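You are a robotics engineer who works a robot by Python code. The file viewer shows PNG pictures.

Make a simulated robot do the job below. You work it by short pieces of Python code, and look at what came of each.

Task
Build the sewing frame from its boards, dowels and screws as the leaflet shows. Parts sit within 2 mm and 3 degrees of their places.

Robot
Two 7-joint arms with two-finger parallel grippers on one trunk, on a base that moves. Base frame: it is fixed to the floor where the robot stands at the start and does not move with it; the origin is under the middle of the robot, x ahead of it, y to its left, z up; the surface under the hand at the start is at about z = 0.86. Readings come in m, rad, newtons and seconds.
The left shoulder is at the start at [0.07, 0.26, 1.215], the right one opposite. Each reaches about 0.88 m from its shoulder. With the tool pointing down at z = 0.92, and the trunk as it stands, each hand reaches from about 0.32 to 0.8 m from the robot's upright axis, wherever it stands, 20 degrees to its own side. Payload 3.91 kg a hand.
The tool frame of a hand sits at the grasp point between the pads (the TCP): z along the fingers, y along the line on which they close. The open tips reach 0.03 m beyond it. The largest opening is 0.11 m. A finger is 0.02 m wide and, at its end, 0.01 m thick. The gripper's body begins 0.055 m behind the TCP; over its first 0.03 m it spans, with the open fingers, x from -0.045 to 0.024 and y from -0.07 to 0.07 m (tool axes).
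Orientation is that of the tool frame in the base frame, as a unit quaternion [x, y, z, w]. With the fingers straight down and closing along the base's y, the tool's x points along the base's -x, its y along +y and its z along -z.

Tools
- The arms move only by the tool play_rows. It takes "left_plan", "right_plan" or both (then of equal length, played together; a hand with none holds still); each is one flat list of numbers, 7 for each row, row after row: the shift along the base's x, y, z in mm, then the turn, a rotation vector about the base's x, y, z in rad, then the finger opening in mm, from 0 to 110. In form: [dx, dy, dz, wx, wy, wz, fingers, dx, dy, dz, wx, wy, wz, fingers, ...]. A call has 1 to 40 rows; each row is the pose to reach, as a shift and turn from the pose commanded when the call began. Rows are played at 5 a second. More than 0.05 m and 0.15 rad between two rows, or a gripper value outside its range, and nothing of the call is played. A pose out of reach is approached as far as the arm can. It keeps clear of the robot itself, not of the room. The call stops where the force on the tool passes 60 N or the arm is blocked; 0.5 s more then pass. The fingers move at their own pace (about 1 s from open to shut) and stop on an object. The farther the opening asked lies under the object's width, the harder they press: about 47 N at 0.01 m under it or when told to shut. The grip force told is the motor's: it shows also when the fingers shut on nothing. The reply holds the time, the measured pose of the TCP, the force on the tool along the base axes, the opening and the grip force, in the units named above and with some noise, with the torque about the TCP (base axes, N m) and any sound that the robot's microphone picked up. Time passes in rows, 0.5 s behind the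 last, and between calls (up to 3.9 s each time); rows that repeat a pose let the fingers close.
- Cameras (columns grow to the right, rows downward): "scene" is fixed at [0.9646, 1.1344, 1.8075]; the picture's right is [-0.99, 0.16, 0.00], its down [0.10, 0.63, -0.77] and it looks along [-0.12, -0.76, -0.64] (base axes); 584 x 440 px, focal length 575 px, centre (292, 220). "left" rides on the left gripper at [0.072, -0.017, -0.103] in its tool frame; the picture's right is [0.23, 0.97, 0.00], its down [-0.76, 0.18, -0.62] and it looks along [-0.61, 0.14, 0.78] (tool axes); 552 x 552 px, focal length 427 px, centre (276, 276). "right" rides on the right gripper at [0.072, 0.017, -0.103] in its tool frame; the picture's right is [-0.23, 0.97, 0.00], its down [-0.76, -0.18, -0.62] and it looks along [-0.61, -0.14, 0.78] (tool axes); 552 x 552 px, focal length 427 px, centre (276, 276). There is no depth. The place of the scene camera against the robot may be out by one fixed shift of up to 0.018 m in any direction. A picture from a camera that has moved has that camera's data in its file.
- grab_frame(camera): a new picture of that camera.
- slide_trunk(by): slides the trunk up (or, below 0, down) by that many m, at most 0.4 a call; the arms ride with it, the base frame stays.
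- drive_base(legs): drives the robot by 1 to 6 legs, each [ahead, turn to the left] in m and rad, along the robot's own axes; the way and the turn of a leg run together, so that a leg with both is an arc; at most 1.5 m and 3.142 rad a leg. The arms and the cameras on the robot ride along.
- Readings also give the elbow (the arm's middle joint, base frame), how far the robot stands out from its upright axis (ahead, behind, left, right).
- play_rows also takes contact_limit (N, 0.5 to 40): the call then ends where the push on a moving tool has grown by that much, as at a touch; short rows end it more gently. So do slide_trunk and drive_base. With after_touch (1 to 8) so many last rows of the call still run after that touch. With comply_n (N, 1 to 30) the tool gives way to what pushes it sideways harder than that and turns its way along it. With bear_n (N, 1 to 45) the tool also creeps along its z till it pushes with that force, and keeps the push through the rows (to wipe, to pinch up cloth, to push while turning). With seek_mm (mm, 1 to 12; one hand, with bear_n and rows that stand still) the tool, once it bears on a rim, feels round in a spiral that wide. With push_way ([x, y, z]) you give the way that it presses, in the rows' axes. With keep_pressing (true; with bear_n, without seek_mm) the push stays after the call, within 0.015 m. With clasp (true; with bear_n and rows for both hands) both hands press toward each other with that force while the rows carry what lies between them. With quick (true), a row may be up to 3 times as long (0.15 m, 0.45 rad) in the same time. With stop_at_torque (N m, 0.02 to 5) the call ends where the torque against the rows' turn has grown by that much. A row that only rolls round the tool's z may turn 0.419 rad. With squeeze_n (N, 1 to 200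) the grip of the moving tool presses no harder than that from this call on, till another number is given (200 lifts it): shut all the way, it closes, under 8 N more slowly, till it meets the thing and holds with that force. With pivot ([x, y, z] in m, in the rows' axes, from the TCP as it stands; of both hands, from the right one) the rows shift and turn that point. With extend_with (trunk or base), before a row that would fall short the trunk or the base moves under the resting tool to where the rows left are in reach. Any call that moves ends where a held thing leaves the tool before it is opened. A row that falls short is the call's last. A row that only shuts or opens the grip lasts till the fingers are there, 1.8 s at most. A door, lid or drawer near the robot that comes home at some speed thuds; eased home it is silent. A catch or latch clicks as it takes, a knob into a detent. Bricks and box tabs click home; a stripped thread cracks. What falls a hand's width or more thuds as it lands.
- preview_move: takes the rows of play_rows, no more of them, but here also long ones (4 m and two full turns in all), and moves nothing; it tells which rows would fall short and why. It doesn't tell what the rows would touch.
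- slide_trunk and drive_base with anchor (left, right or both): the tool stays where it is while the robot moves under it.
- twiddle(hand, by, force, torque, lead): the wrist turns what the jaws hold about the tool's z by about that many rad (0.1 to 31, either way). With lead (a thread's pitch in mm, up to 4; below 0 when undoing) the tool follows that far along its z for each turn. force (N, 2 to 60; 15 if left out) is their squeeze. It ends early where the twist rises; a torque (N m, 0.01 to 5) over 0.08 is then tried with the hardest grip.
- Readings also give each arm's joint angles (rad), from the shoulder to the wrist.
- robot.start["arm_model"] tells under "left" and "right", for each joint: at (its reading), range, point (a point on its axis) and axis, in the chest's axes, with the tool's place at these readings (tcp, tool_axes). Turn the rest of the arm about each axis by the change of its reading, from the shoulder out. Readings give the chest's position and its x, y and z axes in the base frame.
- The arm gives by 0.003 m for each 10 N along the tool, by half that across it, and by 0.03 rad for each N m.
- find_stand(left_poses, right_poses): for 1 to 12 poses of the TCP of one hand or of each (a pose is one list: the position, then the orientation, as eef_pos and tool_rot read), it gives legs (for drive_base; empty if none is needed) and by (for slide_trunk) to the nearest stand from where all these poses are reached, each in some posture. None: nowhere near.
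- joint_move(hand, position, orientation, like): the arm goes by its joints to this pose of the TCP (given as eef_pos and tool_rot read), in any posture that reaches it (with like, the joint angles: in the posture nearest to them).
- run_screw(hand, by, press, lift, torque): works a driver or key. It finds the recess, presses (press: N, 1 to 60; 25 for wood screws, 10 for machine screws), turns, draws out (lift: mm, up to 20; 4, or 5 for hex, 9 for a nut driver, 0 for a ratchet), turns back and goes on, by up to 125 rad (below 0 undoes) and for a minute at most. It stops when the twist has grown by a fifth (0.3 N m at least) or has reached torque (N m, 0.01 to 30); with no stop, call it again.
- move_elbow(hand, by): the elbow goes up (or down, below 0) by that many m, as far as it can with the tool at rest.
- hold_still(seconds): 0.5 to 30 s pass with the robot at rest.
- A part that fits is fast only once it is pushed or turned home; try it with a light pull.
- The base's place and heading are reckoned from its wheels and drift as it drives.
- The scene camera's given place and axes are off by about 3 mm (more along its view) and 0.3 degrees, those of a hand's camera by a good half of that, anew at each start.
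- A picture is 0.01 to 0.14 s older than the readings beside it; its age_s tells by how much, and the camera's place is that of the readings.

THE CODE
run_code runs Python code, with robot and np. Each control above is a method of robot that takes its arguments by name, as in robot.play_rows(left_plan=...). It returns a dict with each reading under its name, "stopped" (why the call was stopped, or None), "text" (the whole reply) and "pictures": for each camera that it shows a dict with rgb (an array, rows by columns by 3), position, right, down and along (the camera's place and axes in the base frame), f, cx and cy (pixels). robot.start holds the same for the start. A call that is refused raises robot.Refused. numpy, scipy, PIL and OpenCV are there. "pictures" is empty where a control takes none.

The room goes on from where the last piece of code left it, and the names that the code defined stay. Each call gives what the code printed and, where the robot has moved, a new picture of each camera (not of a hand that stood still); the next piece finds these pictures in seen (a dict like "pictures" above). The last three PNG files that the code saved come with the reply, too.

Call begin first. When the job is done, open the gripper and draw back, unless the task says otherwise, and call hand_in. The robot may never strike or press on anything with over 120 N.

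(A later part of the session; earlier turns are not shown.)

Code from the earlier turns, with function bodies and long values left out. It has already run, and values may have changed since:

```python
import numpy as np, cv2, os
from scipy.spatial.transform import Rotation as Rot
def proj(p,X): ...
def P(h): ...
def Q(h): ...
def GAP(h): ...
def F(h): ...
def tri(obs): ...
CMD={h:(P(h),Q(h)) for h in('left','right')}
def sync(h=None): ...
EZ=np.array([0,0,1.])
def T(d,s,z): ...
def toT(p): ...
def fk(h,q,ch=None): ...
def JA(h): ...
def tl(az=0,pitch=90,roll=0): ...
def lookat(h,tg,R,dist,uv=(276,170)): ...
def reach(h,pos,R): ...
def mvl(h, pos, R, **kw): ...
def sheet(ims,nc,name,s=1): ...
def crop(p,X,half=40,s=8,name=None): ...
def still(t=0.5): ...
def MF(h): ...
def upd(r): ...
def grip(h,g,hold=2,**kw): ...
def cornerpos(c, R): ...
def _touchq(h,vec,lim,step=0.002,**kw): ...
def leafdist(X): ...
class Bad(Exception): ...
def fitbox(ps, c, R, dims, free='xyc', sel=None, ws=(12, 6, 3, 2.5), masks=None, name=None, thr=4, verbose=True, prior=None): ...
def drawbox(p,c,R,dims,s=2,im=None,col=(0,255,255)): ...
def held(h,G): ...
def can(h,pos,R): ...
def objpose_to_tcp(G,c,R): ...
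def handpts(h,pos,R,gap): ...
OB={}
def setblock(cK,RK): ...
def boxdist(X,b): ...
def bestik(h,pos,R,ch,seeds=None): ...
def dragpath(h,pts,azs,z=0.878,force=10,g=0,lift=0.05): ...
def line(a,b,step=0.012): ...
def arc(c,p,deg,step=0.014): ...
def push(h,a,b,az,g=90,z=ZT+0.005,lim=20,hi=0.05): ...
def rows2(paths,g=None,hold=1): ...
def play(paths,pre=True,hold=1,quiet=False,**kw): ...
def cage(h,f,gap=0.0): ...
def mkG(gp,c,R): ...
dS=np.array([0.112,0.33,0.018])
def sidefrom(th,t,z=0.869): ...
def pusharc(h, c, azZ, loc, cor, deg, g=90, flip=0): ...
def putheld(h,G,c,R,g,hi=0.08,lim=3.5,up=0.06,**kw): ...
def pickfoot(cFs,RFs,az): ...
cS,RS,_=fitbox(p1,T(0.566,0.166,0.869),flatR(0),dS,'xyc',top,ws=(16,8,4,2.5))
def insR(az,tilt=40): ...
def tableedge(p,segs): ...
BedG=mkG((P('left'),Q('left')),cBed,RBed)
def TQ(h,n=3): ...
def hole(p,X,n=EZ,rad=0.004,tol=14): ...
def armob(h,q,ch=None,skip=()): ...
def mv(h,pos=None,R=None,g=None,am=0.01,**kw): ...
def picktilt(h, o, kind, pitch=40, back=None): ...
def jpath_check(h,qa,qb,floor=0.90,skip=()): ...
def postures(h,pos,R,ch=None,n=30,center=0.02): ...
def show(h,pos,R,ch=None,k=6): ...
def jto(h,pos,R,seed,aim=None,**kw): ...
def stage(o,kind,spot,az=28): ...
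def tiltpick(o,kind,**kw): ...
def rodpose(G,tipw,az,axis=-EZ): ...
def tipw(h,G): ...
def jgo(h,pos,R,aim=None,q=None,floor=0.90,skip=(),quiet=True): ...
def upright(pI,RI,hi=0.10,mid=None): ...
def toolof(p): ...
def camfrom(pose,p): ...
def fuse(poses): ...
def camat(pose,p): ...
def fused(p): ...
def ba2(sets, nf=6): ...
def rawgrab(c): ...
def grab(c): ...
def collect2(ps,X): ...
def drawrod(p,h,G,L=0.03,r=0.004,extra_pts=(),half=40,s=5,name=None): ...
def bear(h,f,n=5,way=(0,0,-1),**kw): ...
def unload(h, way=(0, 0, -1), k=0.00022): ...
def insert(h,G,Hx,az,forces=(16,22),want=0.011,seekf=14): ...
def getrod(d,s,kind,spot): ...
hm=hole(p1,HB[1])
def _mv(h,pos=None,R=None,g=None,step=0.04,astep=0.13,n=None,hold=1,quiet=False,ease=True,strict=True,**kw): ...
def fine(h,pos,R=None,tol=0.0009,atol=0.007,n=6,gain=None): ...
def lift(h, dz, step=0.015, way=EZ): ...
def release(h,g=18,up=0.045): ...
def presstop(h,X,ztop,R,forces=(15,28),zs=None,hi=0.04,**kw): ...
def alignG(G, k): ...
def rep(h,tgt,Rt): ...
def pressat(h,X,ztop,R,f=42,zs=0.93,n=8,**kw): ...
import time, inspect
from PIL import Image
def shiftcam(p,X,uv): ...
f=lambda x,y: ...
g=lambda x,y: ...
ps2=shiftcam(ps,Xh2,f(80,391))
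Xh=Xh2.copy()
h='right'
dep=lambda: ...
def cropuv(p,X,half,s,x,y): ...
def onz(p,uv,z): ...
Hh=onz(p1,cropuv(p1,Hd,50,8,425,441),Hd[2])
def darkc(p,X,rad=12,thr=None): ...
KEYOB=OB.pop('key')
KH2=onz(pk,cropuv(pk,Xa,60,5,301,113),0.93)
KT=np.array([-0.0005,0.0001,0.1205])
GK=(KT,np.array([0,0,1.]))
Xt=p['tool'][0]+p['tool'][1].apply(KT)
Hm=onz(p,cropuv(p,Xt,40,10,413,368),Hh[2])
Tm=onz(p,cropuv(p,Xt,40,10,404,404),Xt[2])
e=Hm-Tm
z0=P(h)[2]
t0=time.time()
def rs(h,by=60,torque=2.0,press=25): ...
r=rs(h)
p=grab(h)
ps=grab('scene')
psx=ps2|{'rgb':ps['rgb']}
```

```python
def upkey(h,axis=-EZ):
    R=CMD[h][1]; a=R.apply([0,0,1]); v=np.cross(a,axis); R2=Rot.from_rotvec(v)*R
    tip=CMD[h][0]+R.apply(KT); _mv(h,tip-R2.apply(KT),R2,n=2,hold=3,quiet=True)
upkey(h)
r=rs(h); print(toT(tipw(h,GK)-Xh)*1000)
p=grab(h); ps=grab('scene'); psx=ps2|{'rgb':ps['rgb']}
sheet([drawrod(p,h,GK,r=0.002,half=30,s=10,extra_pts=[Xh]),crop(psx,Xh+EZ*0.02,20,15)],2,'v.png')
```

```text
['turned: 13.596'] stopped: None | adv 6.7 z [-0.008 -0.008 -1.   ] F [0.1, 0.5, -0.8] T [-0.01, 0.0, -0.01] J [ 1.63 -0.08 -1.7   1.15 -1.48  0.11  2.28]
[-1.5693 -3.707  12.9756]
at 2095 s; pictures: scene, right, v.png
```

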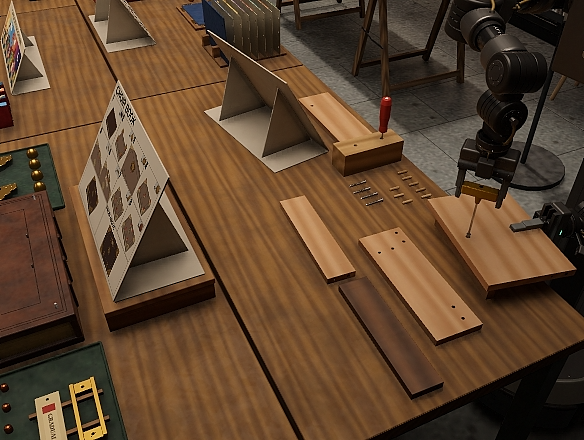

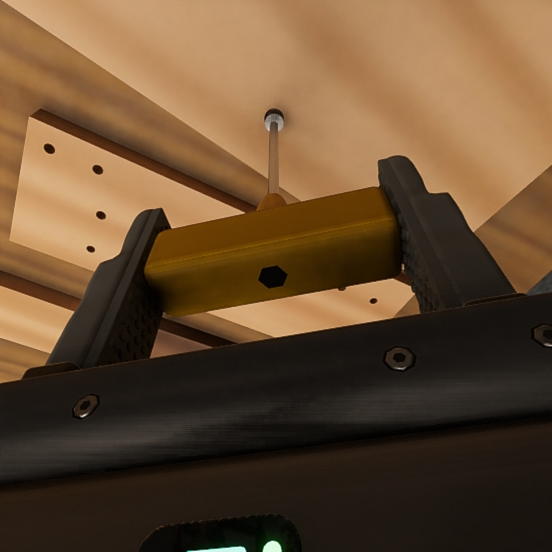

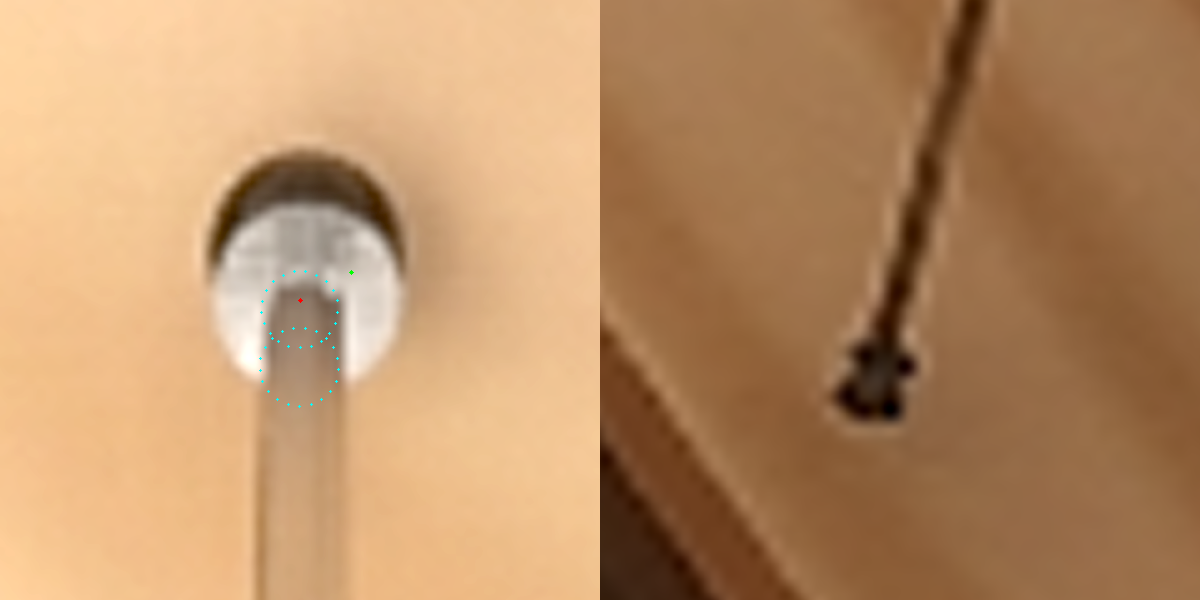

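```python
def keyview(h,X):
    p=grab(h); ps=grab('scene'); psx=ps2|{'rgb':ps['rgb']}
    sheet([drawrod(p,h,GK,r=0.002,half=30,s=10,extra_pts=[X]),crop(psx,X+EZ*0.02,20,15)],2,'v.png'); print('tip-hole',(toT(tipw(h,GK)-X)*1000).round(1))
upkey(h); r=rs(h); keyview(h,Xh)
```

```text
['turned: 6.405'] stopped: None | adv 3.6 z [-0.015 -0.015 -1.   ] F [0.5, -0.5, 0.2] T [-0.01, -0.01, -0.01] J [ 1.63 -0.08 -1.71  1.14 -1.48  0.13  2.31]
tip-hole [-1.4 -3.5 11.1]
at 2149 s; pictures: scene, right, v.png
```

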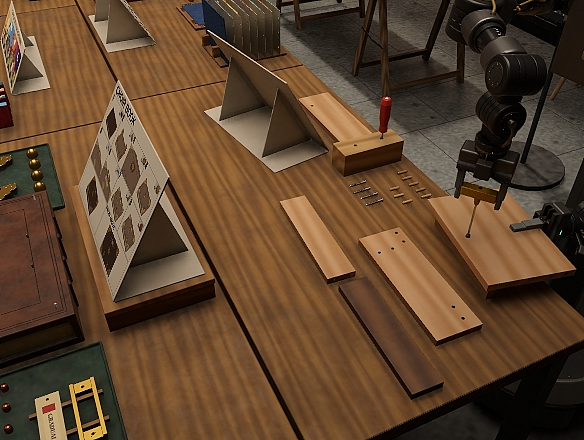

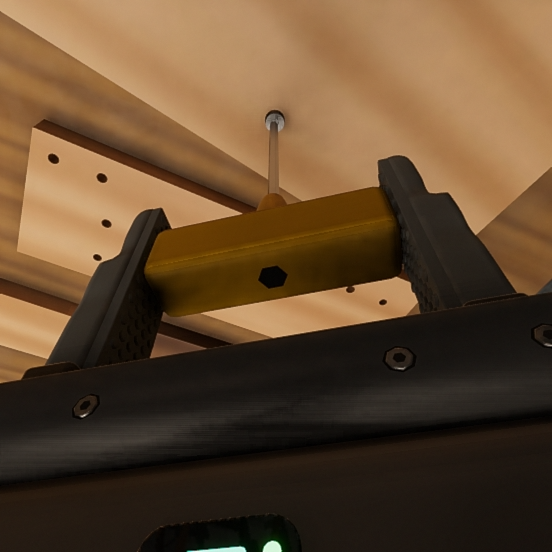

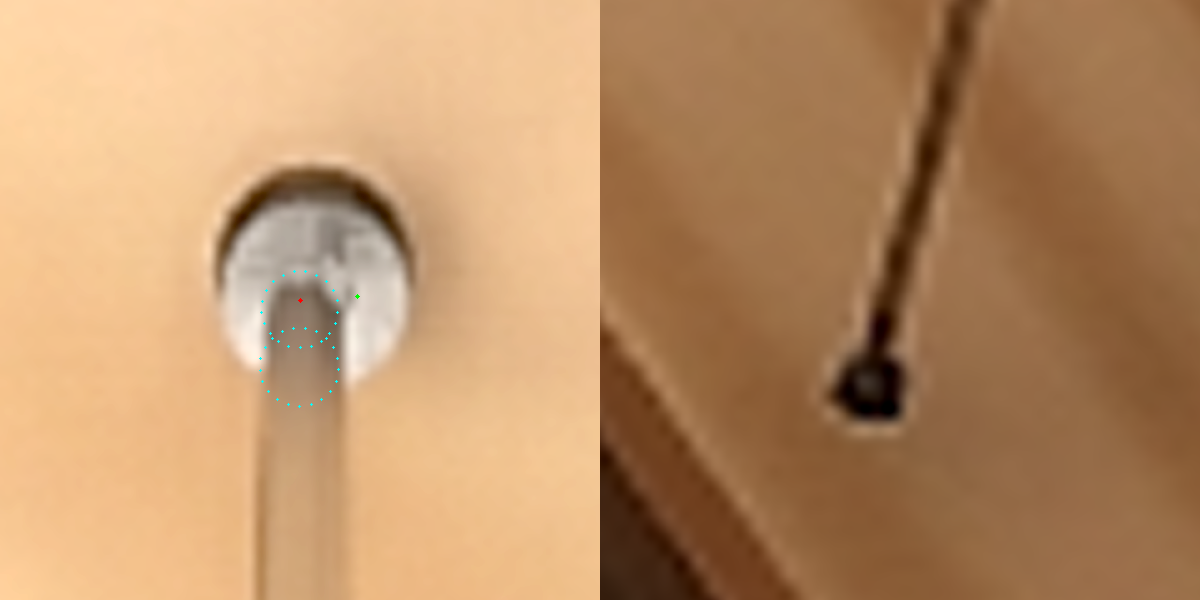

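```python
upkey(h); r=rs(h); keyview(h,Xh)
```

```text
['turned: 11.676', 'stopped: the twist has grown'] stopped: the twist has grown | adv 13.2 z [ 0.005 -0.006 -1.   ] F [-1.2, 0.9, 0.3] T [0.11, 0.1, 0.0] J [ 1.62 -0.07 -1.71  1.17 -1.47  0.1   1.3 ]
tip-hole [-0.4 -3.2 -1.9]
at 2203 s; pictures: scene, right, v.png
```

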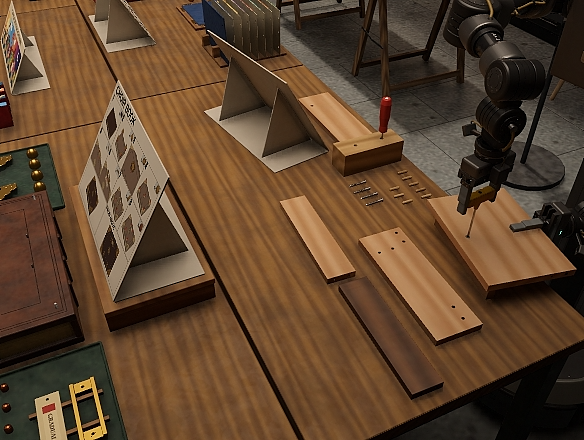

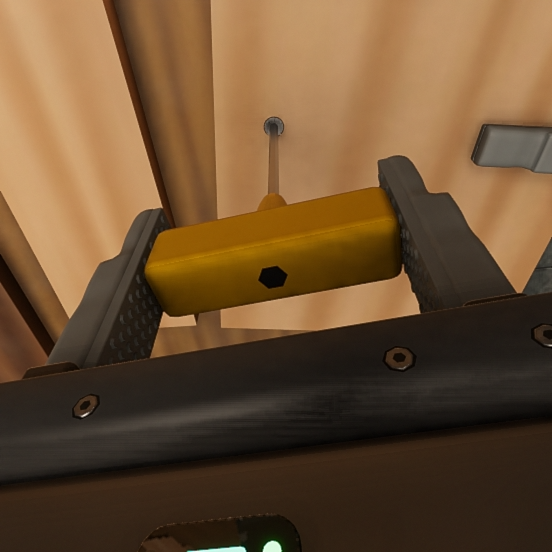

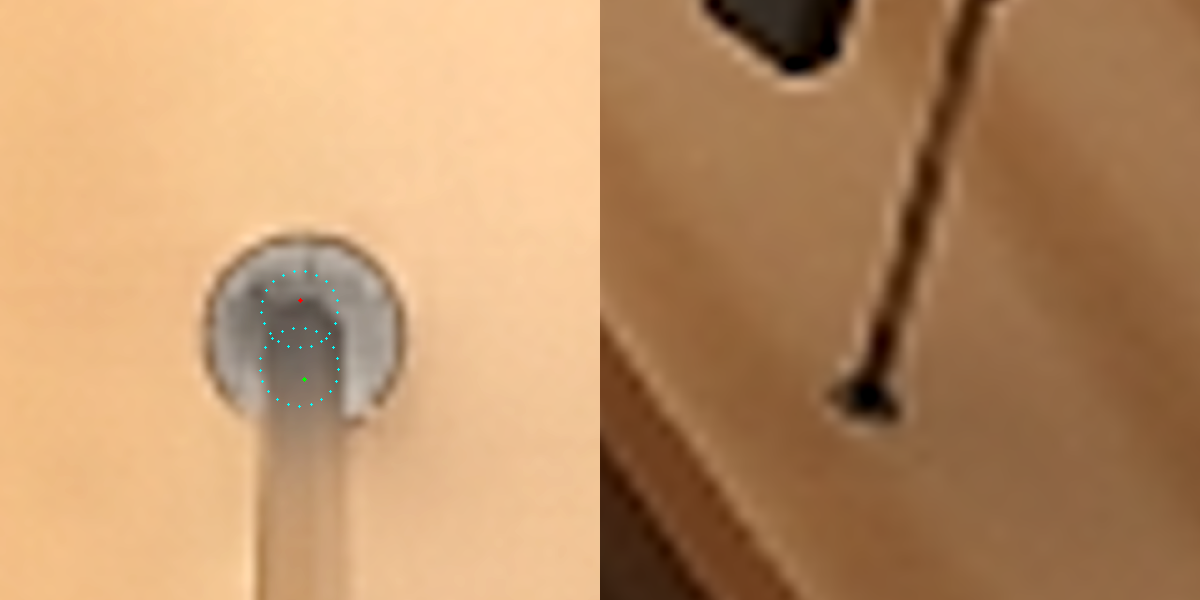

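```python
lift(h,0.03,step=0.006); print(MF(h)); pA=grab(h)
mv(h,CMD[h][0]+EZ*0.04,quiet=True)
mvl(h,CMD[h][0],tl(20,90),quiet=True)
def putkey(h,KH,az=0):
    R=tl(az,90); pos=KH+EZ*0.012-R.apply(KT)
    mvl(h,pos+EZ*0.05,R,quiet=True); mv(h,pos,R,quiet=True,hold=3); fine(h,pos,R,tol=0.001,n=3)
    p=grab(h); Hm=onz(p,darkc(p,KH,14),KH[2]); t=p['tool'][0]+p['tool'][1].apply(KT); e=Hm-t; e[2]=0; print('hole off',(toT(Hm-KH)*1000).round(1),'aim',(toT(e)*1000).round(1))
    v=drawrod(p,h,GK,r=0.002,half=30,s=10,extra_pts=[KH,Hm]); Image.fromarray(v).save('v.png')
    assert np.linalg.norm(e)<0.008
    _mv(h,CMD[h][0]+e,n=1,hold=3,quiet=True)
    r=_touchq(h,[0,0,-0.085],4,step=0.004); still(); dp=KH[2]-tipw(h,GK)[2]; print('depth %.1f'%(dp*1000),MF(h))
    if dp<0.05: raise Bad('key not in')
    grip(h,86,hold=1); grip(h,105,hold=0); lift(h,0.07,step=0.025)
    OB['key']=(np.r_[Hm[:2],0.965],)+tuple(KEYOB[1:]); return Hm
KH=putkey(h,KH2)
```

```text
[ 0.35  0.18 -0.64]
hole off [0.8 0.4 0. ] aim [ 0.8 -0.8  0. ]
depth 62.8 [ 0.1   0.3  -0.81]
at 2230 s; pictures: scene, right, v.png
```

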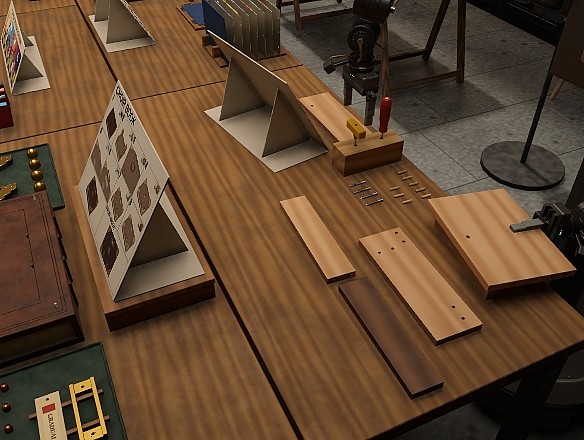

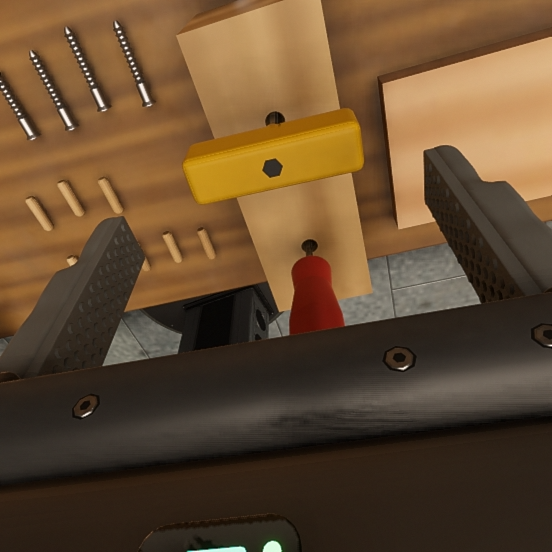

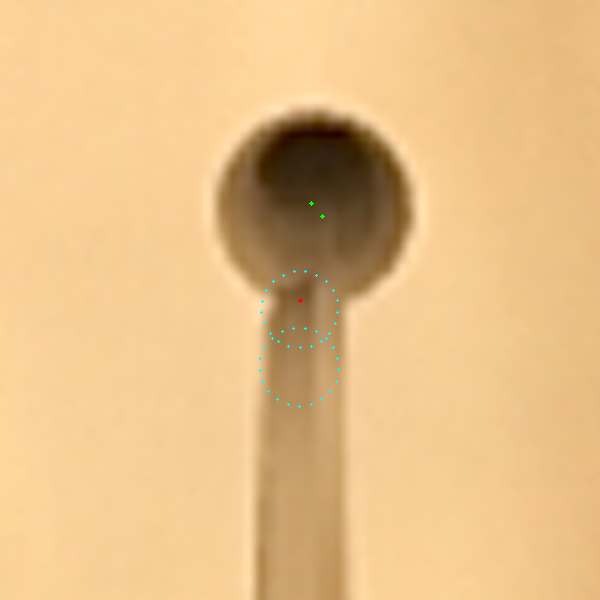

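```python
mvl(h,T(0.44,-0.2,1.12),tl(0,80),quiet=True)
G=getrod(0.372,-0.089,'dowel',(0.38,-0.054))
p=grab('right'); drawrod(p,'right',G,half=50,s=6,name='v.png');
```

```text
{'d': 0.3688, 's': -0.0918, 'a': 0.0, 'score': 59.4, 'z': 0.86}
pick: err [ 0.8  1.3 -0.3] tip z 0.8597 gap 0.0062 0.0062
place: gap 0.0062 tip z 0.8615
{'d': 0.3792, 's': -0.0536, 'a': 27.0, 'score': 62.0, 'z': 0.86}
lateral -1.0 tip z 0.8599 0.8599 gap 0.0062 tip [ 9.8  0.  47.3] [0.642 0.    0.767]
at 2271 s; pictures: scene, right, v.png
```

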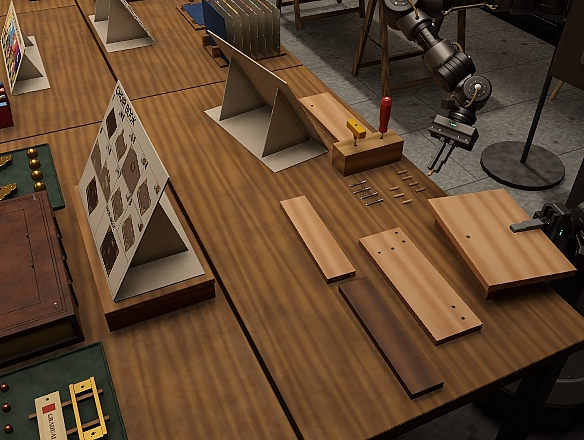

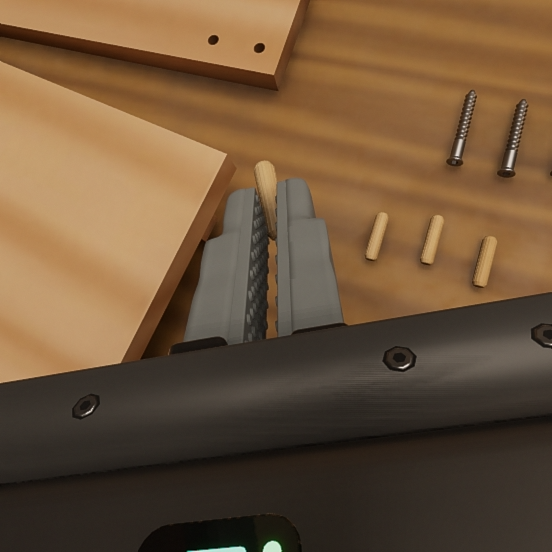

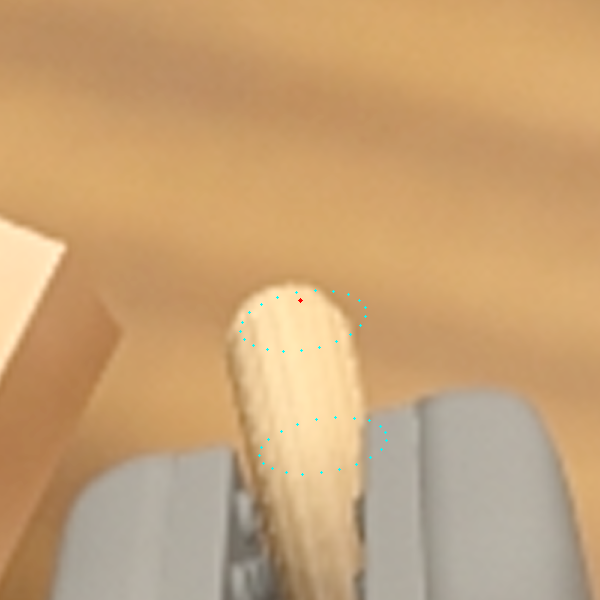

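```python
cb,Rb=held('left',BedG); print(toT(cb),toT(Rb.apply([1,0,0])),toT(Rb.apply([0,1,0])),toT(Rb.apply([0,0,1])),BedG[0]*1000,BedG[1].as_matrix().round(3))
print(OB['bed'])
print(toT(cS),dS,RS.as_matrix().round(3))
```

```text
[0.3484 0.1563 0.9193] [-0.1438 -0.9896  0.0018] [ 0.9892 -0.1437  0.0279] [-0.0274  0.0058  0.9996] [ 0.442   0.     63.2986] [[-1.     0.002  0.   ]
 [ 0.     0.     1.   ]
 [ 0.002  1.     0.   ]]
(array([0.293 , 0.2437, 0.9202]), Rotation.from_matrix(array([[ 0.1324,  0.9912, -0.0089],
                            [-0.9912,  0.1324, -0.0016],
                            [-0.0004,  0.009 ,  1.    ]])), array([0.3  , 0.21 , 0.018]))
[0.5663 0.1647 0.869 ] [0.112 0.33  0.018] [[ 0.963 -0.268  0.   ]
 [ 0.268  0.963  0.   ]
 [ 0.     0.     1.   ]]
at 2271 s; pictures: none, as the robot has not moved
```

```python
PARTS={'bed':((0.15,0.1323,0.061),(0.3,0.21,0.018)),'foot':((0.15,0.2063,0.026),(0.26,0.018,0.052)),
 'lside':((-0.009,0.05625,0.165),(0.018,0.1125,0.33)),'rail':((0.15,0.0173,0.035),(0.3,0.018,0.07)),
 'bar':((0.15,0.0275,0.284),(0.3,0.018,0.07)),'rside':((0.309,0.05625,0.165),(0.018,0.1125,0.33))}
HAVE=['bed','foot']
PG=(BedG[0]-BedG[1].apply(PARTS['bed'][0]),BedG[1])
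def pw(F,x): return F[0]+F[1].apply(np.array(x,float))
def setprod(F,have=None):
    for k in PARTS: OB.pop(k,None)
    for k in (HAVE if have is None else have): OB[k]=(pw(F,PARTS[k][0]),F[1],np.array(PARTS[k][1]))
def prodpts(F,have=None,n=2):
    g=np.stack(np.meshgrid(*[np.linspace(-0.5,0.5,n)]*3),-1).reshape(-1,3)
    return np.concatenate([pw(F,np.array(PARTS[k][0])+g*PARTS[k][1]) for k in (HAVE if have is None else have)])
def sweep(h,G,pos,R):
    p0,R0=CMD[h]; w=(R*R0.inv()).as_rotvec(); o='left' if h=='right' else 'right'; Y=handpts(o,P(o),Q(o),GAP(o))
    _,_,pts,_=fk(o,JA(o),None); arm=np.concatenate([pts[i]+np.linspace(0,1,8)[:,None]*(pts[i+1]-pts[i]) for i in(2,3,4)])
    zs=[];dh=[];da=[];db=[]
    for f in np.linspace(0,1,21):
        Rf=Rot.from_rotvec(w*f)*R0; F=(p0+(pos-p0)*f+Rf.apply(G[0]),Rf*G[1]); X=prodpts(F,n=4); zs.append(X[:,2].min())
        bs=[(pw(F,PARTS[k][0]),F[1],PARTS[k][1]) for k in HAVE]
        dh.append(min(boxdist(Y,b).min() for b in bs)); da.append(min(boxdist(arm,b).min() for b in bs)-0.065)
        db.append(min([boxdist(X,b).min() for k,b in OB.items() if k not in PARTS]+[leafdist(X).min()]))
    return dict(z0=round(zs[0],3),zmin=round(min(zs[1:]),3),z1=round(zs[-1],3),hand=round(min(dh),3),arm=round(min(da),3),ob=round(min(db),3))
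def carry(h,G,pos,R=None,zmin=0.885,**kw):
    R=CMD[h][1] if R is None else R; pos=np.array(pos,float); s=sweep(h,G,pos,R)
    if s['zmin']<min(zmin,s['z0']-0.0005) or s['hand']<0.015 or s['arm']<0.015 or s['ob']<0.015: raise Bad('sweep %s'%s)
    kw.setdefault('quiet',True); kw.setdefault('step',0.025); kw.setdefault('astep',0.08)
    r=mv(h,pos,R,skip='all',**kw); setprod(held(h,G)); return s
mv('right',T(0.33,-0.16,1.13),quiet=True)
print(carry('left',PG,T(0.285,0.164,1.07),tl(-8,0,-90),hold=2)); still(); print(MF('left'),TQ('left') if callable(TQ) else '')
print(sweep('left',PG,T(0.32,0.164,1.07),tl(-12,0,0)))
```

```text
Traceback (most recent call last):
  File "code159", line 28, in <module>
    mv('right',T(0.33,-0.16,1.13),quiet=True)
    ~~^^^^^^^^^^^^^^^^^^^^^^^^^^^^^^^^^^^^^^^
  File "code99", line 18, in mv
    return _mv_ob(h,pos,R,g,**kw)
  File "code69", line 35, in mv
    return _mv_pre(h,pos,R,g,**kw)
  File "code65", line 8, in mv
    if not ok: raise Bad('preview: '+t)
               ^^^^^^^^^^^^^^^^^^^^^^^^
Bad: preview: right hand would fall short: row 3, 4, 5 (row 3: joint 3, 4 at its end (1 is at the shoulder); short by 0.033 m and 0.0 rad; the last pose is in reach with the trunk moved by -0.3 m; with extend_with the robot looks for a place from which the rows are in reach)
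at 2271 s; pictures: scene
```

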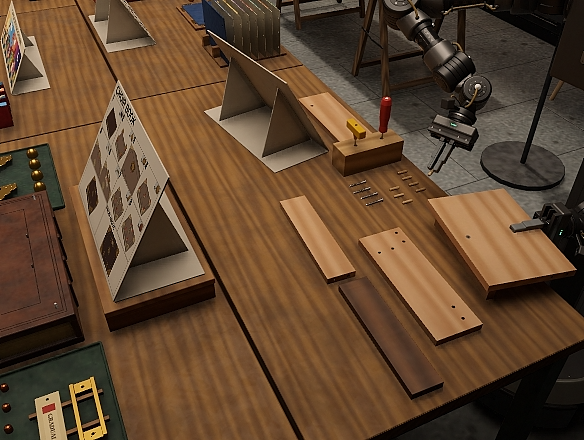

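```python
print(toT(P('right')),JA('right'))
mv('right',T(0.44,-0.10,1.13),tl(40,50,90),quiet=True); print(JA('right'))
print(carry('left',PG,T(0.285,0.164,1.07),tl(-8,0,-90),hold=2)); still(); print(MF('left'))
print(sweep('left',PG,T(0.32,0.164,1.07),tl(-12,0,0)))
```

```text
[ 0.3757 -0.0657  0.9972] [ 1.419  0.794 -2.15   2.34  -0.094 -1.206 -1.255]
[ 1.983  0.885 -2.096  2.234 -0.745 -0.396  0.7  ]
{'z0': np.float64(0.86), 'zmin': np.float64(0.867), 'z1': np.float64(1.009), 'hand': np.float64(0.08), 'arm': np.float64(0.204), 'ob': np.float64(0.249)}
[-0.1  -0.05 -9.34]
{'z0': np.float64(1.01), 'zmin': np.float64(0.92), 'z1': np.float64(0.92), 'hand': np.float64(0.079), 'arm': np.float64(0.203), 'ob': np.float64(0.254)}
at 2278 s; pictures: scene, right, left
```

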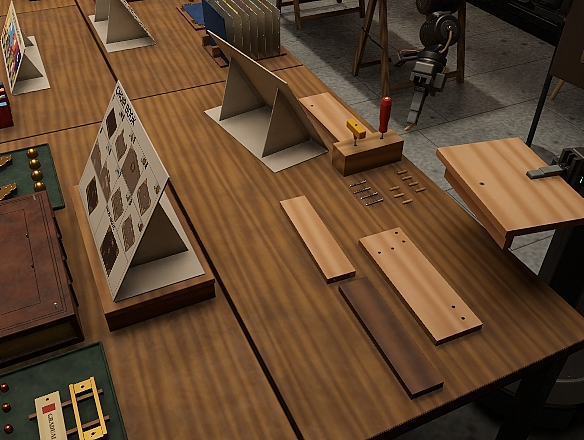

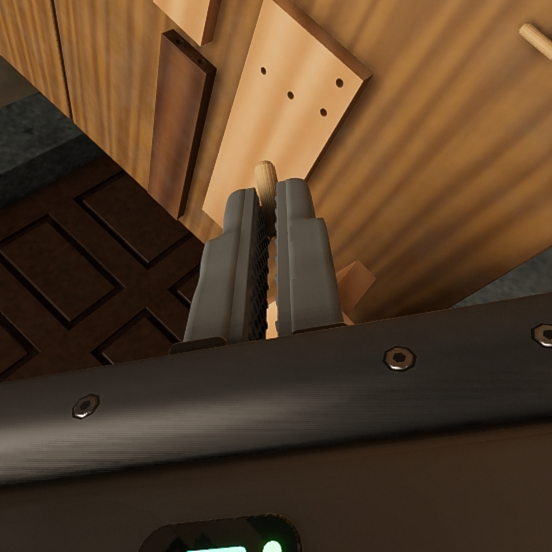

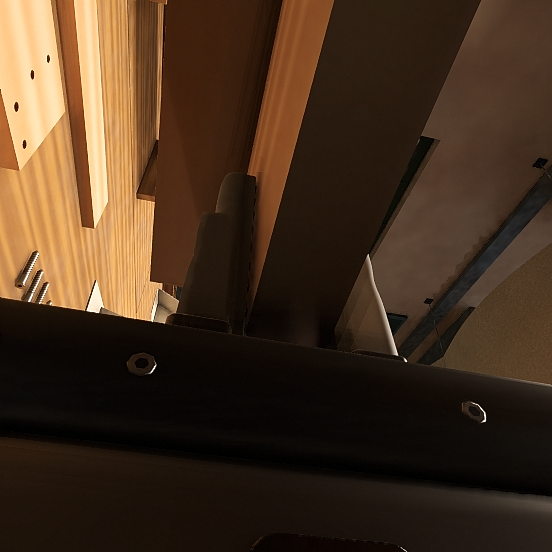

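```python
print(carry('left',PG,T(0.32,0.164,1.06),tl(-14,0,0),hold=2)); still(); print(MF('left'),JA('left'))
F=held('left',PG); X=toT(prodpts(F)); print(X[X[:,2]<0.95].round(3))
pr=grab('right'); ps=grab('scene')
for az in(-120,-110,-130,-140):
    Hx=pw(F,(0,0.0543,0.061)); Hx[2]=1.16; pI,RI=rodpose(G,Hx,az); print(az,toT(Hx).round(3),reach('right',pI,RI),reach('right',pI+EZ*0.06,RI))
```

```text
Traceback (most recent call last):
  File "code159", line 27, in carry
    r=mv(h,pos,R,skip='all',**kw); setprod(held(h,G)); return s
  File "code99", line 18, in mv
    return _mv_ob(h,pos,R,g,**kw)
  File "code69", line 35, in mv
    return _mv_pre(h,pos,R,g,**kw)
  File "code65", line 8, in mv
    if not ok: raise Bad('preview: '+t)
               ^^^^^^^^^^^^^^^^^^^^^^^^
Bad: preview: left hand would fall short: row 13 (row 13: joint 5, 7 at its end (1 is at the shoulder); short by 0.002 m and 0.105 rad; the last pose is in reach with the trunk moved by -0.05 m; with extend_with the robot looks for a place from which the rows are in reach)
at 2278 s; pictures: scene
```

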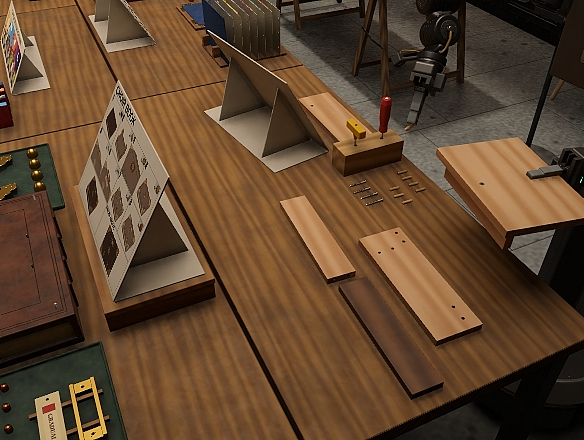

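```python
print(JA('left'),robot.start['arm_model']['left']['range'])
for az in(-14,0,-25):
  for s in(0.10,0.164,0.22):
    print(az,s,can('left',T(0.32,s,1.06),tl(az,0,0))[0],can('left',T(0.33,s,1.01),tl(az,0,0))[0])
```

```text
[-0.166  0.113 -0.808  2.286  0.534 -0.412 -1.868] [[-1.15192, 2.96706], [-0.40143, 2.56563], [-2.56563, 2.56563], [0.03491, 2.51327], [-1.46608, 1.46608], [-2.00713, 2.00713], [-3.00197, 3.00197]]
-14 0.1 False True
-14 0.164 False True
-14 0.22 True True
0 0.1 False False
0 0.164 False False
0 0.22 False False
-25 0.1 True True
-25 0.164 True True
-25 0.22 True True
at 2278 s; pictures: scene
```

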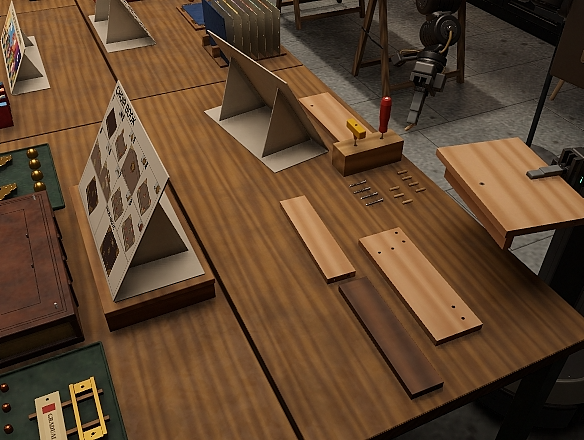

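```python
print(carry('left',PG,T(0.33,0.17,1.06),tl(-25,0,0),hold=2)); still(); print(MF('left'),JA('left'))
F=held('left',PG); X=toT(prodpts(F)); print(X[X[:,2]<0.95].round(3))
for az in(-120,-110,-130,-140,-150):
    Hx=pw(F,(0,0.0543,0.061)); Hx[2]=1.16; pI,RI=rodpose(G,Hx,az); print(az,toT(Hx).round(3),reach('right',pI,RI),reach('right',pI+EZ*0.06,RI))
```

```text
{'z0': np.float64(1.01), 'zmin': np.float64(0.91), 'z1': np.float64(0.91), 'hand': np.float64(0.079), 'arm': np.float64(0.203), 'ob': np.float64(0.25)}
[-0.17 -0.12 -9.42] [ 0.148  0.436 -0.871  2.19   0.269 -0.464 -2.857]
[[0.296 0.196 0.909]
 [0.288 0.18  0.909]
 [0.486 0.107 0.909]
 [0.478 0.091 0.909]
 [0.472 0.171 0.929]
 [0.45  0.124 0.929]
 [0.488 0.164 0.929]
 [0.466 0.117 0.929]]
-120 [0.318 0.178 1.16 ] True True
-110 [0.318 0.178 1.16 ] True True
-130 [0.318 0.178 1.16 ] False False
-140 [0.318 0.178 1.16 ] False False
-150 [0.318 0.178 1.16 ] False False
at 2283 s; pictures: scene, left
```

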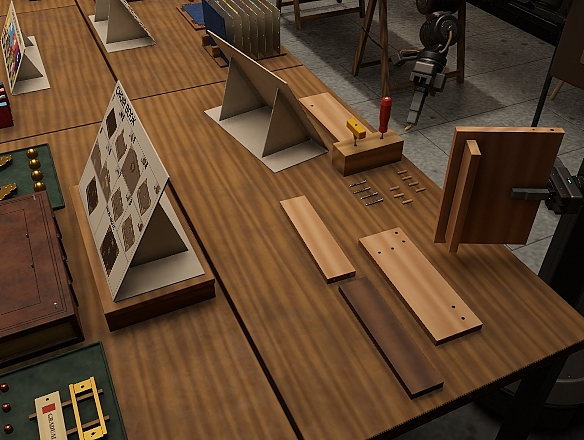

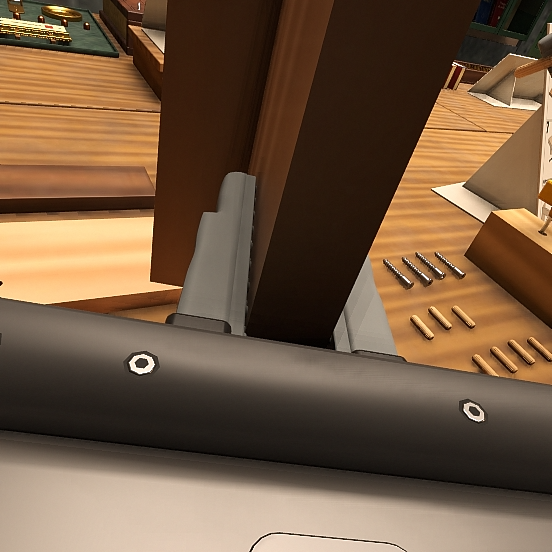

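```python
carry('left',PG,T(0.338,0.15,1.02),tl(-25,0,0),hold=3,zmin=0.865)
r=_touchq('left',[0,0,-0.018],4,step=0.0015); still(); print(MF('left'),toT(P('left')),r['left_wrist_torque'])
F=held('left',PG); setprod(F); print(toT(prodpts(F))[:8].round(4))
```

```text
[ 0.03  0.06 -6.08] [0.3379 0.1507 1.0129] [0.01, 0.42, -0.01]
[[0.3029 0.1774 1.1628]
 [0.2952 0.1611 1.1629]
 [0.305  0.1757 0.8628]
 [0.2974 0.1594 0.8629]
 [0.493  0.0883 1.1647]
 [0.4854 0.072  1.1648]
 [0.4952 0.0865 0.8647]
 [0.4875 0.0702 0.8648]]
at 2287 s; pictures: scene, left
```

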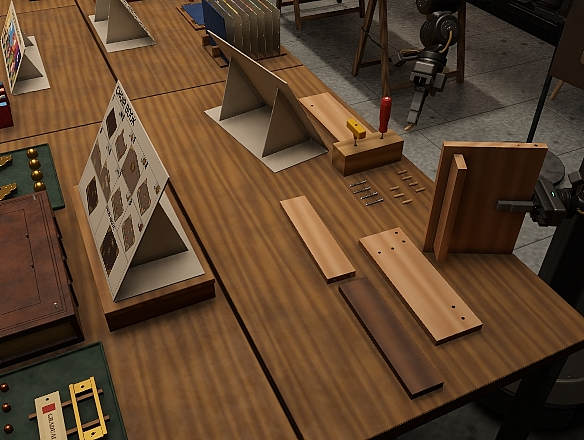

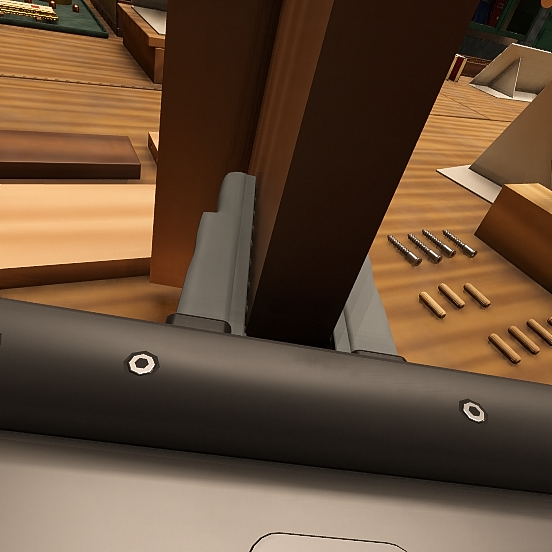

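```python
_mv('left',CMD['left'][0]-EZ*0.0015,n=2,hold=3,quiet=True); r=still(); print(MF('left'),toT(P('left')),toT(Q('left').apply([0,0,1])))
F=held('left',PG); setprod(F)
Hx=pw(F,(0,0.0543,0.061)); Hx[2]=1.1605
pI,RI=rodpose(G,Hx,-115)
mv('right',T(0.42,-0.04,1.27),tl(50,50,120),quiet=True); print(JA('right'))
R1=tl(-115,118); pos=lookat('right',Hx+F[1].apply([0,0.02,0]),R1,0.2,(276,110)); print(toT(pos),reach('right',pos,R1))
mv('right',pos,R1,quiet=True,hold=3); print(JA('right'))
a1=grab('right'); Image.fromarray(drawbox(a1,*OB['bed'])).save('v.png')
```

```text
[ 0.36 -0.13  1.34] [0.3377 0.1502 1.0129] [ 0.9054 -0.4242  0.0143]
[ 2.274  0.756 -1.957  2.187 -0.864 -0.005  1.339]
[0.3315 0.1215 1.245 ] True
[ 2.204  0.271 -1.826  2.07  -0.885  0.112  2.531]
at 2295 s; pictures: scene, right, left, v.png
```

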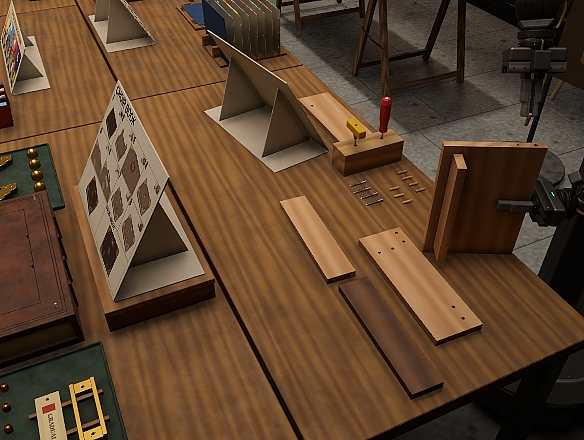

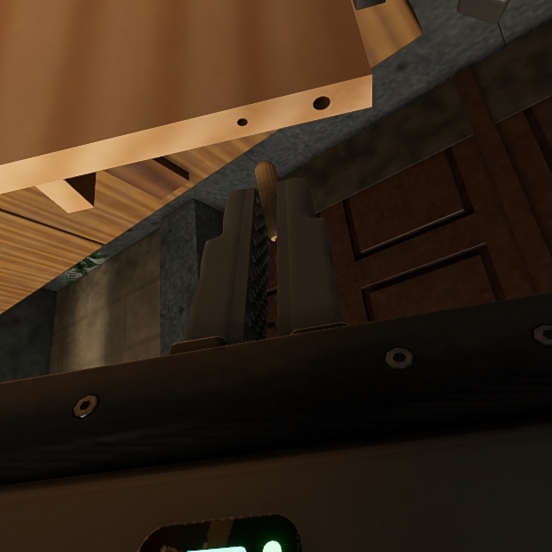

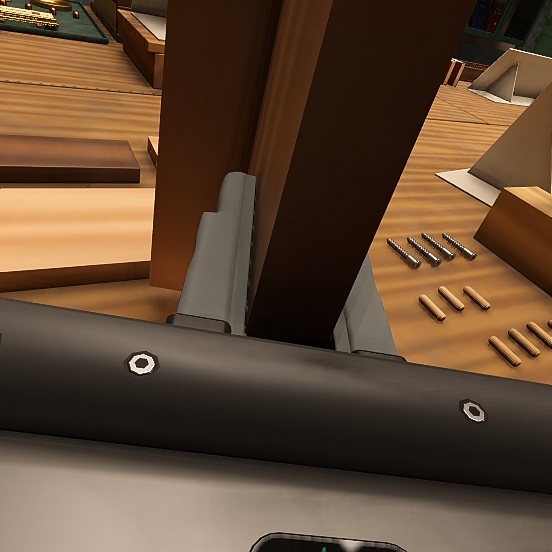

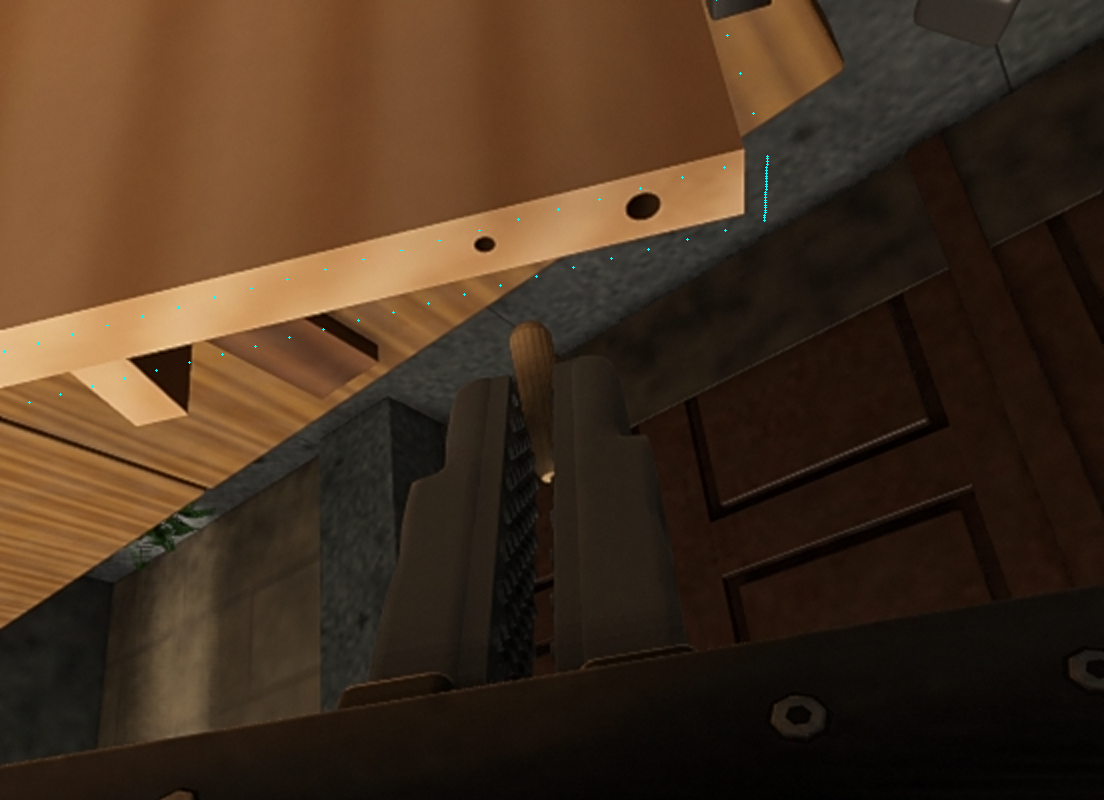

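```python
R2=tl(-115,100); pos=lookat('right',Hx+F[1].apply([0,0.03,0]),R2,0.2,(276,110)); print(toT(pos),reach('right',pos,R2))
mv('right',pos,R2,quiet=True,hold=3); a2=grab('right'); al=grab('left')
yb=F[1].apply([0,1,0]); yb[2]=0; yb/=np.linalg.norm(yb)
R0=Rot.from_matrix(np.c_[-EZ,yb,np.cross(-EZ,yb)]); c0=pw(F,PARTS['bed'][0]); c0[2]=1.01; c0=c0+yb*0.002
cb,Rb,db=fitbox([a1,a2],c0,R0,(0.3,0.21,0.018),'xyc',ws=(14,8,4,2.5),name='v.png')
for p in(a1,a2):
    h1=hole(p,cb+Rb.apply([-0.15,-0.078,0])); h2=hole(p,cb+Rb.apply([-0.15,-0.042,0]),rad=0.0025)
    print((Rb.inv().apply(h1-cb)*1000).round(1),(Rb.inv().apply(h2-cb)*1000).round(1))
X,e=tri([(p,*proj(p,hole(p,cb+Rb.apply([-0.15,-0.078,0])))) for p in(a1,a2)]); print(toT(X),e)
```

```text
[0.3521 0.1421 1.25  ] True
box c [0.3964 0.1225 1.01  ] x [ 0.  0. -1.] dims [300. 210.  18.] n 179 med 0.46 inl 0.83
[-150.   -82.9    0.5] [-150.   -47.1    0.6]
[-150.   -83.2   -0. ] [-150.   -47.3   -0.1]
[0.3214 0.1582 1.159 ] [0.18, 0.18]
at 2298 s; pictures: scene, right
```

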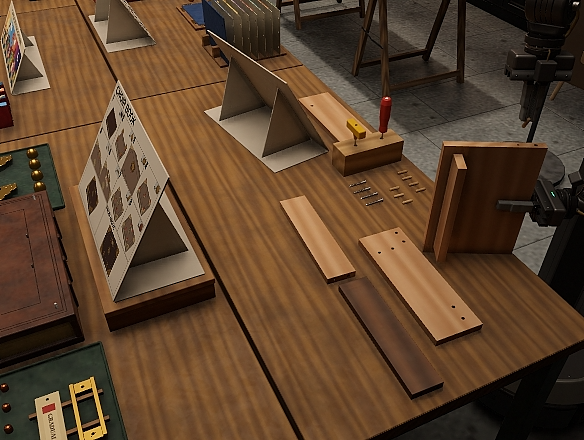

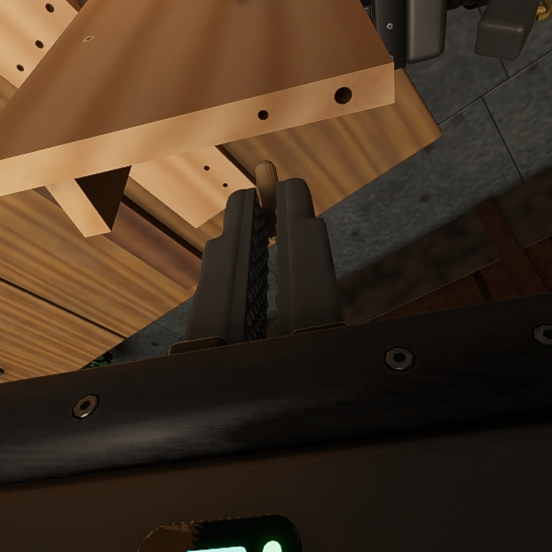

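```python
PARTS['bed']=((0.15,0.1373,0.061),(0.3,0.21,0.018)); PARTS['foot']=((0.15,0.2113,0.026),(0.26,0.018,0.052))
F=(cb-Rb.apply(PARTS['bed'][0]),Rb); setprod(F); PG0=PG; PG=mkG((P('left'),Q('left')),*F)
print(PG0[0]*1000,PG[0]*1000,np.degrees((PG[1]*PG0[1].inv()).as_rotvec()))
Hx=hole(a2,pw(F,(0,0.0543,0.061)))*0.5+0.5*hole(a1,pw(F,(0,0.0543,0.061))); print(toT(Hx))
pI,RI=rodpose(G,Hx,-115); mv('right',pI+EZ*0.03,RI,quiet=True,hold=3,om=0.004)
p=grab('right'); hm=hole(p,Hx); print(toT(hm-Hx)*1000); drawrod(p,'right',G,half=70,s=5,extra_pts=[Hx],name='v.png');
```

```text
[150.22   -61.     -69.2526] [149.9737 -61.5116 -68.8135] [-0.1808 -1.3212  0.0618]
[0.3211 0.1575 1.16  ]
Traceback (most recent call last):
  File "code167", line 6, in <module>
    p=grab('right'); hm=hole(p,Hx); print(toT(hm-Hx)*1000); drawrod(p,'right',G,half=70,s=5,extra_pts=[Hx],name='v.png');
                                              ~~^~~
TypeError: unsupported operand type(s) for -: 'NoneType' and 'float'
at 2300 s; pictures: scene, right
```

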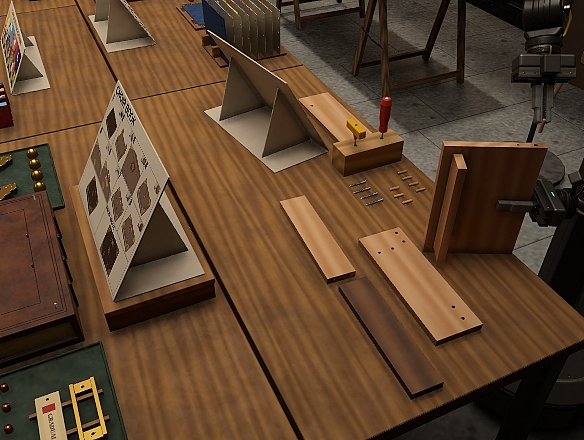

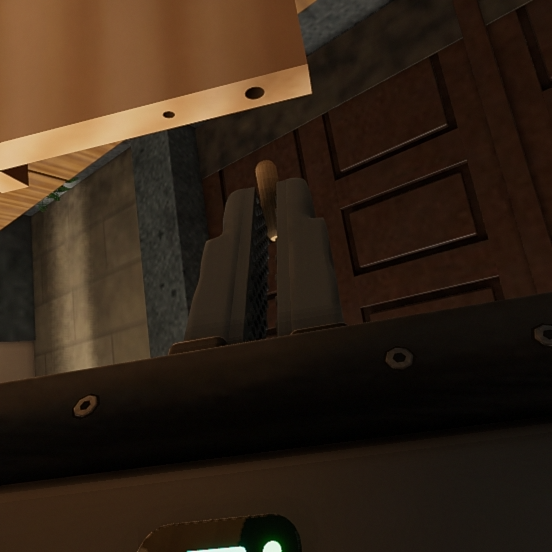

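```python
hm=onz(p,darkc(p,Hx,12),1.16); print(toT(hm-Hx)*1000)
VIS=[drawrod(p,'right',G,half=80,s=2.5,extra_pts=[Hx])]
G=(G[0]+np.array([0,-0.0004,0]),G[1])
SKIP=('bed',)
d=insert('right',G,Hx,-115,forces=(16,22),want=0.016)
print(MF('left')); sheet(VIS,3,'v.png')
```

```text
[ 0.3472 -0.9522  0.    ]
['touch 5.8', '11 N 8.5', '18 N 11.0'] off [  1.4   2.  -11. ] finger 1.8
[ 1.6   2.59 -2.24]
at 2310 s; pictures: scene, right, v.png
```

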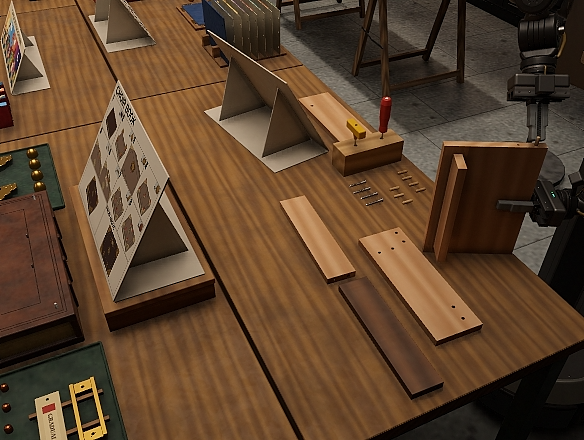

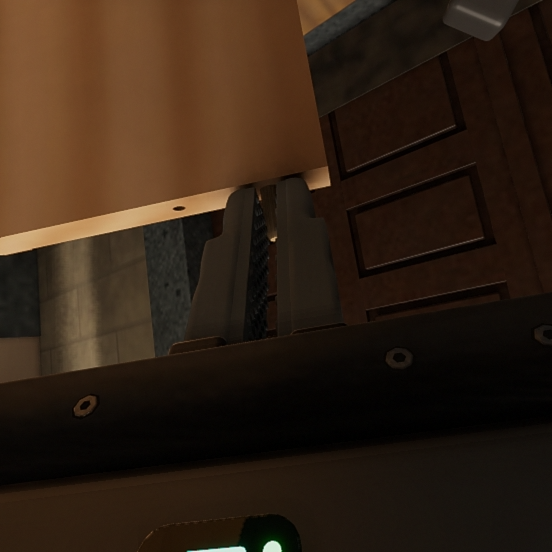

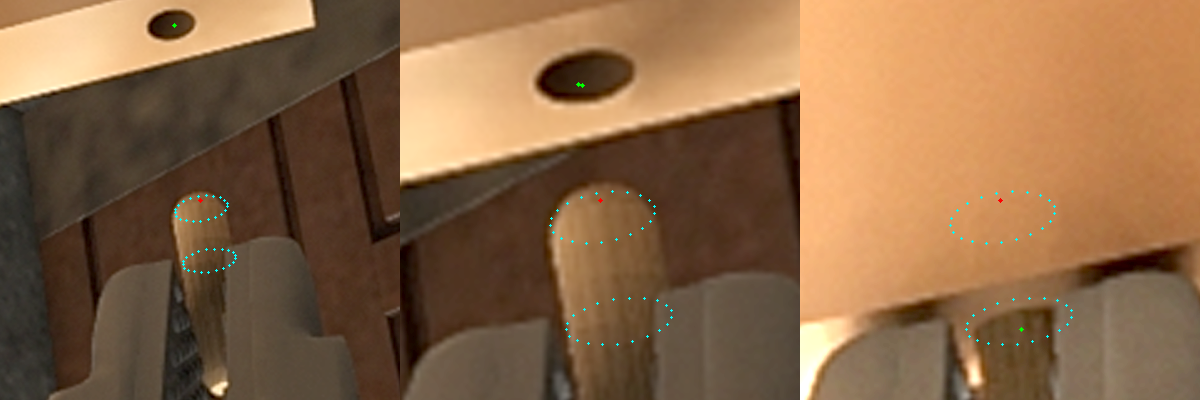

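```python
h='right'
grip(h,14,hold=1); grip(h,24,hold=0); lift(h,0.05)
Rp=tl(-115,100); print(reach(h,cornerpos(Hx+EZ*0.012,Rp),Rp))
Xd=Hx+T(0.0005,0.0005,0)
out=presstop(h,Xd,Hx[2]+0.019,tl(-115,90) if reach(h,cornerpos(Hx+EZ*0.012,tl(-115,90)),tl(-115,90)) else Rp,forces=(20,32,40),skip=('bed',))
print(MF('left'))
```

```text
True
top stands [19.2, (17, 18.7), (27, 14.5), (36, 10.8)]
[-0.44  0.38 -3.84]
at 2328 s; pictures: scene, right
```

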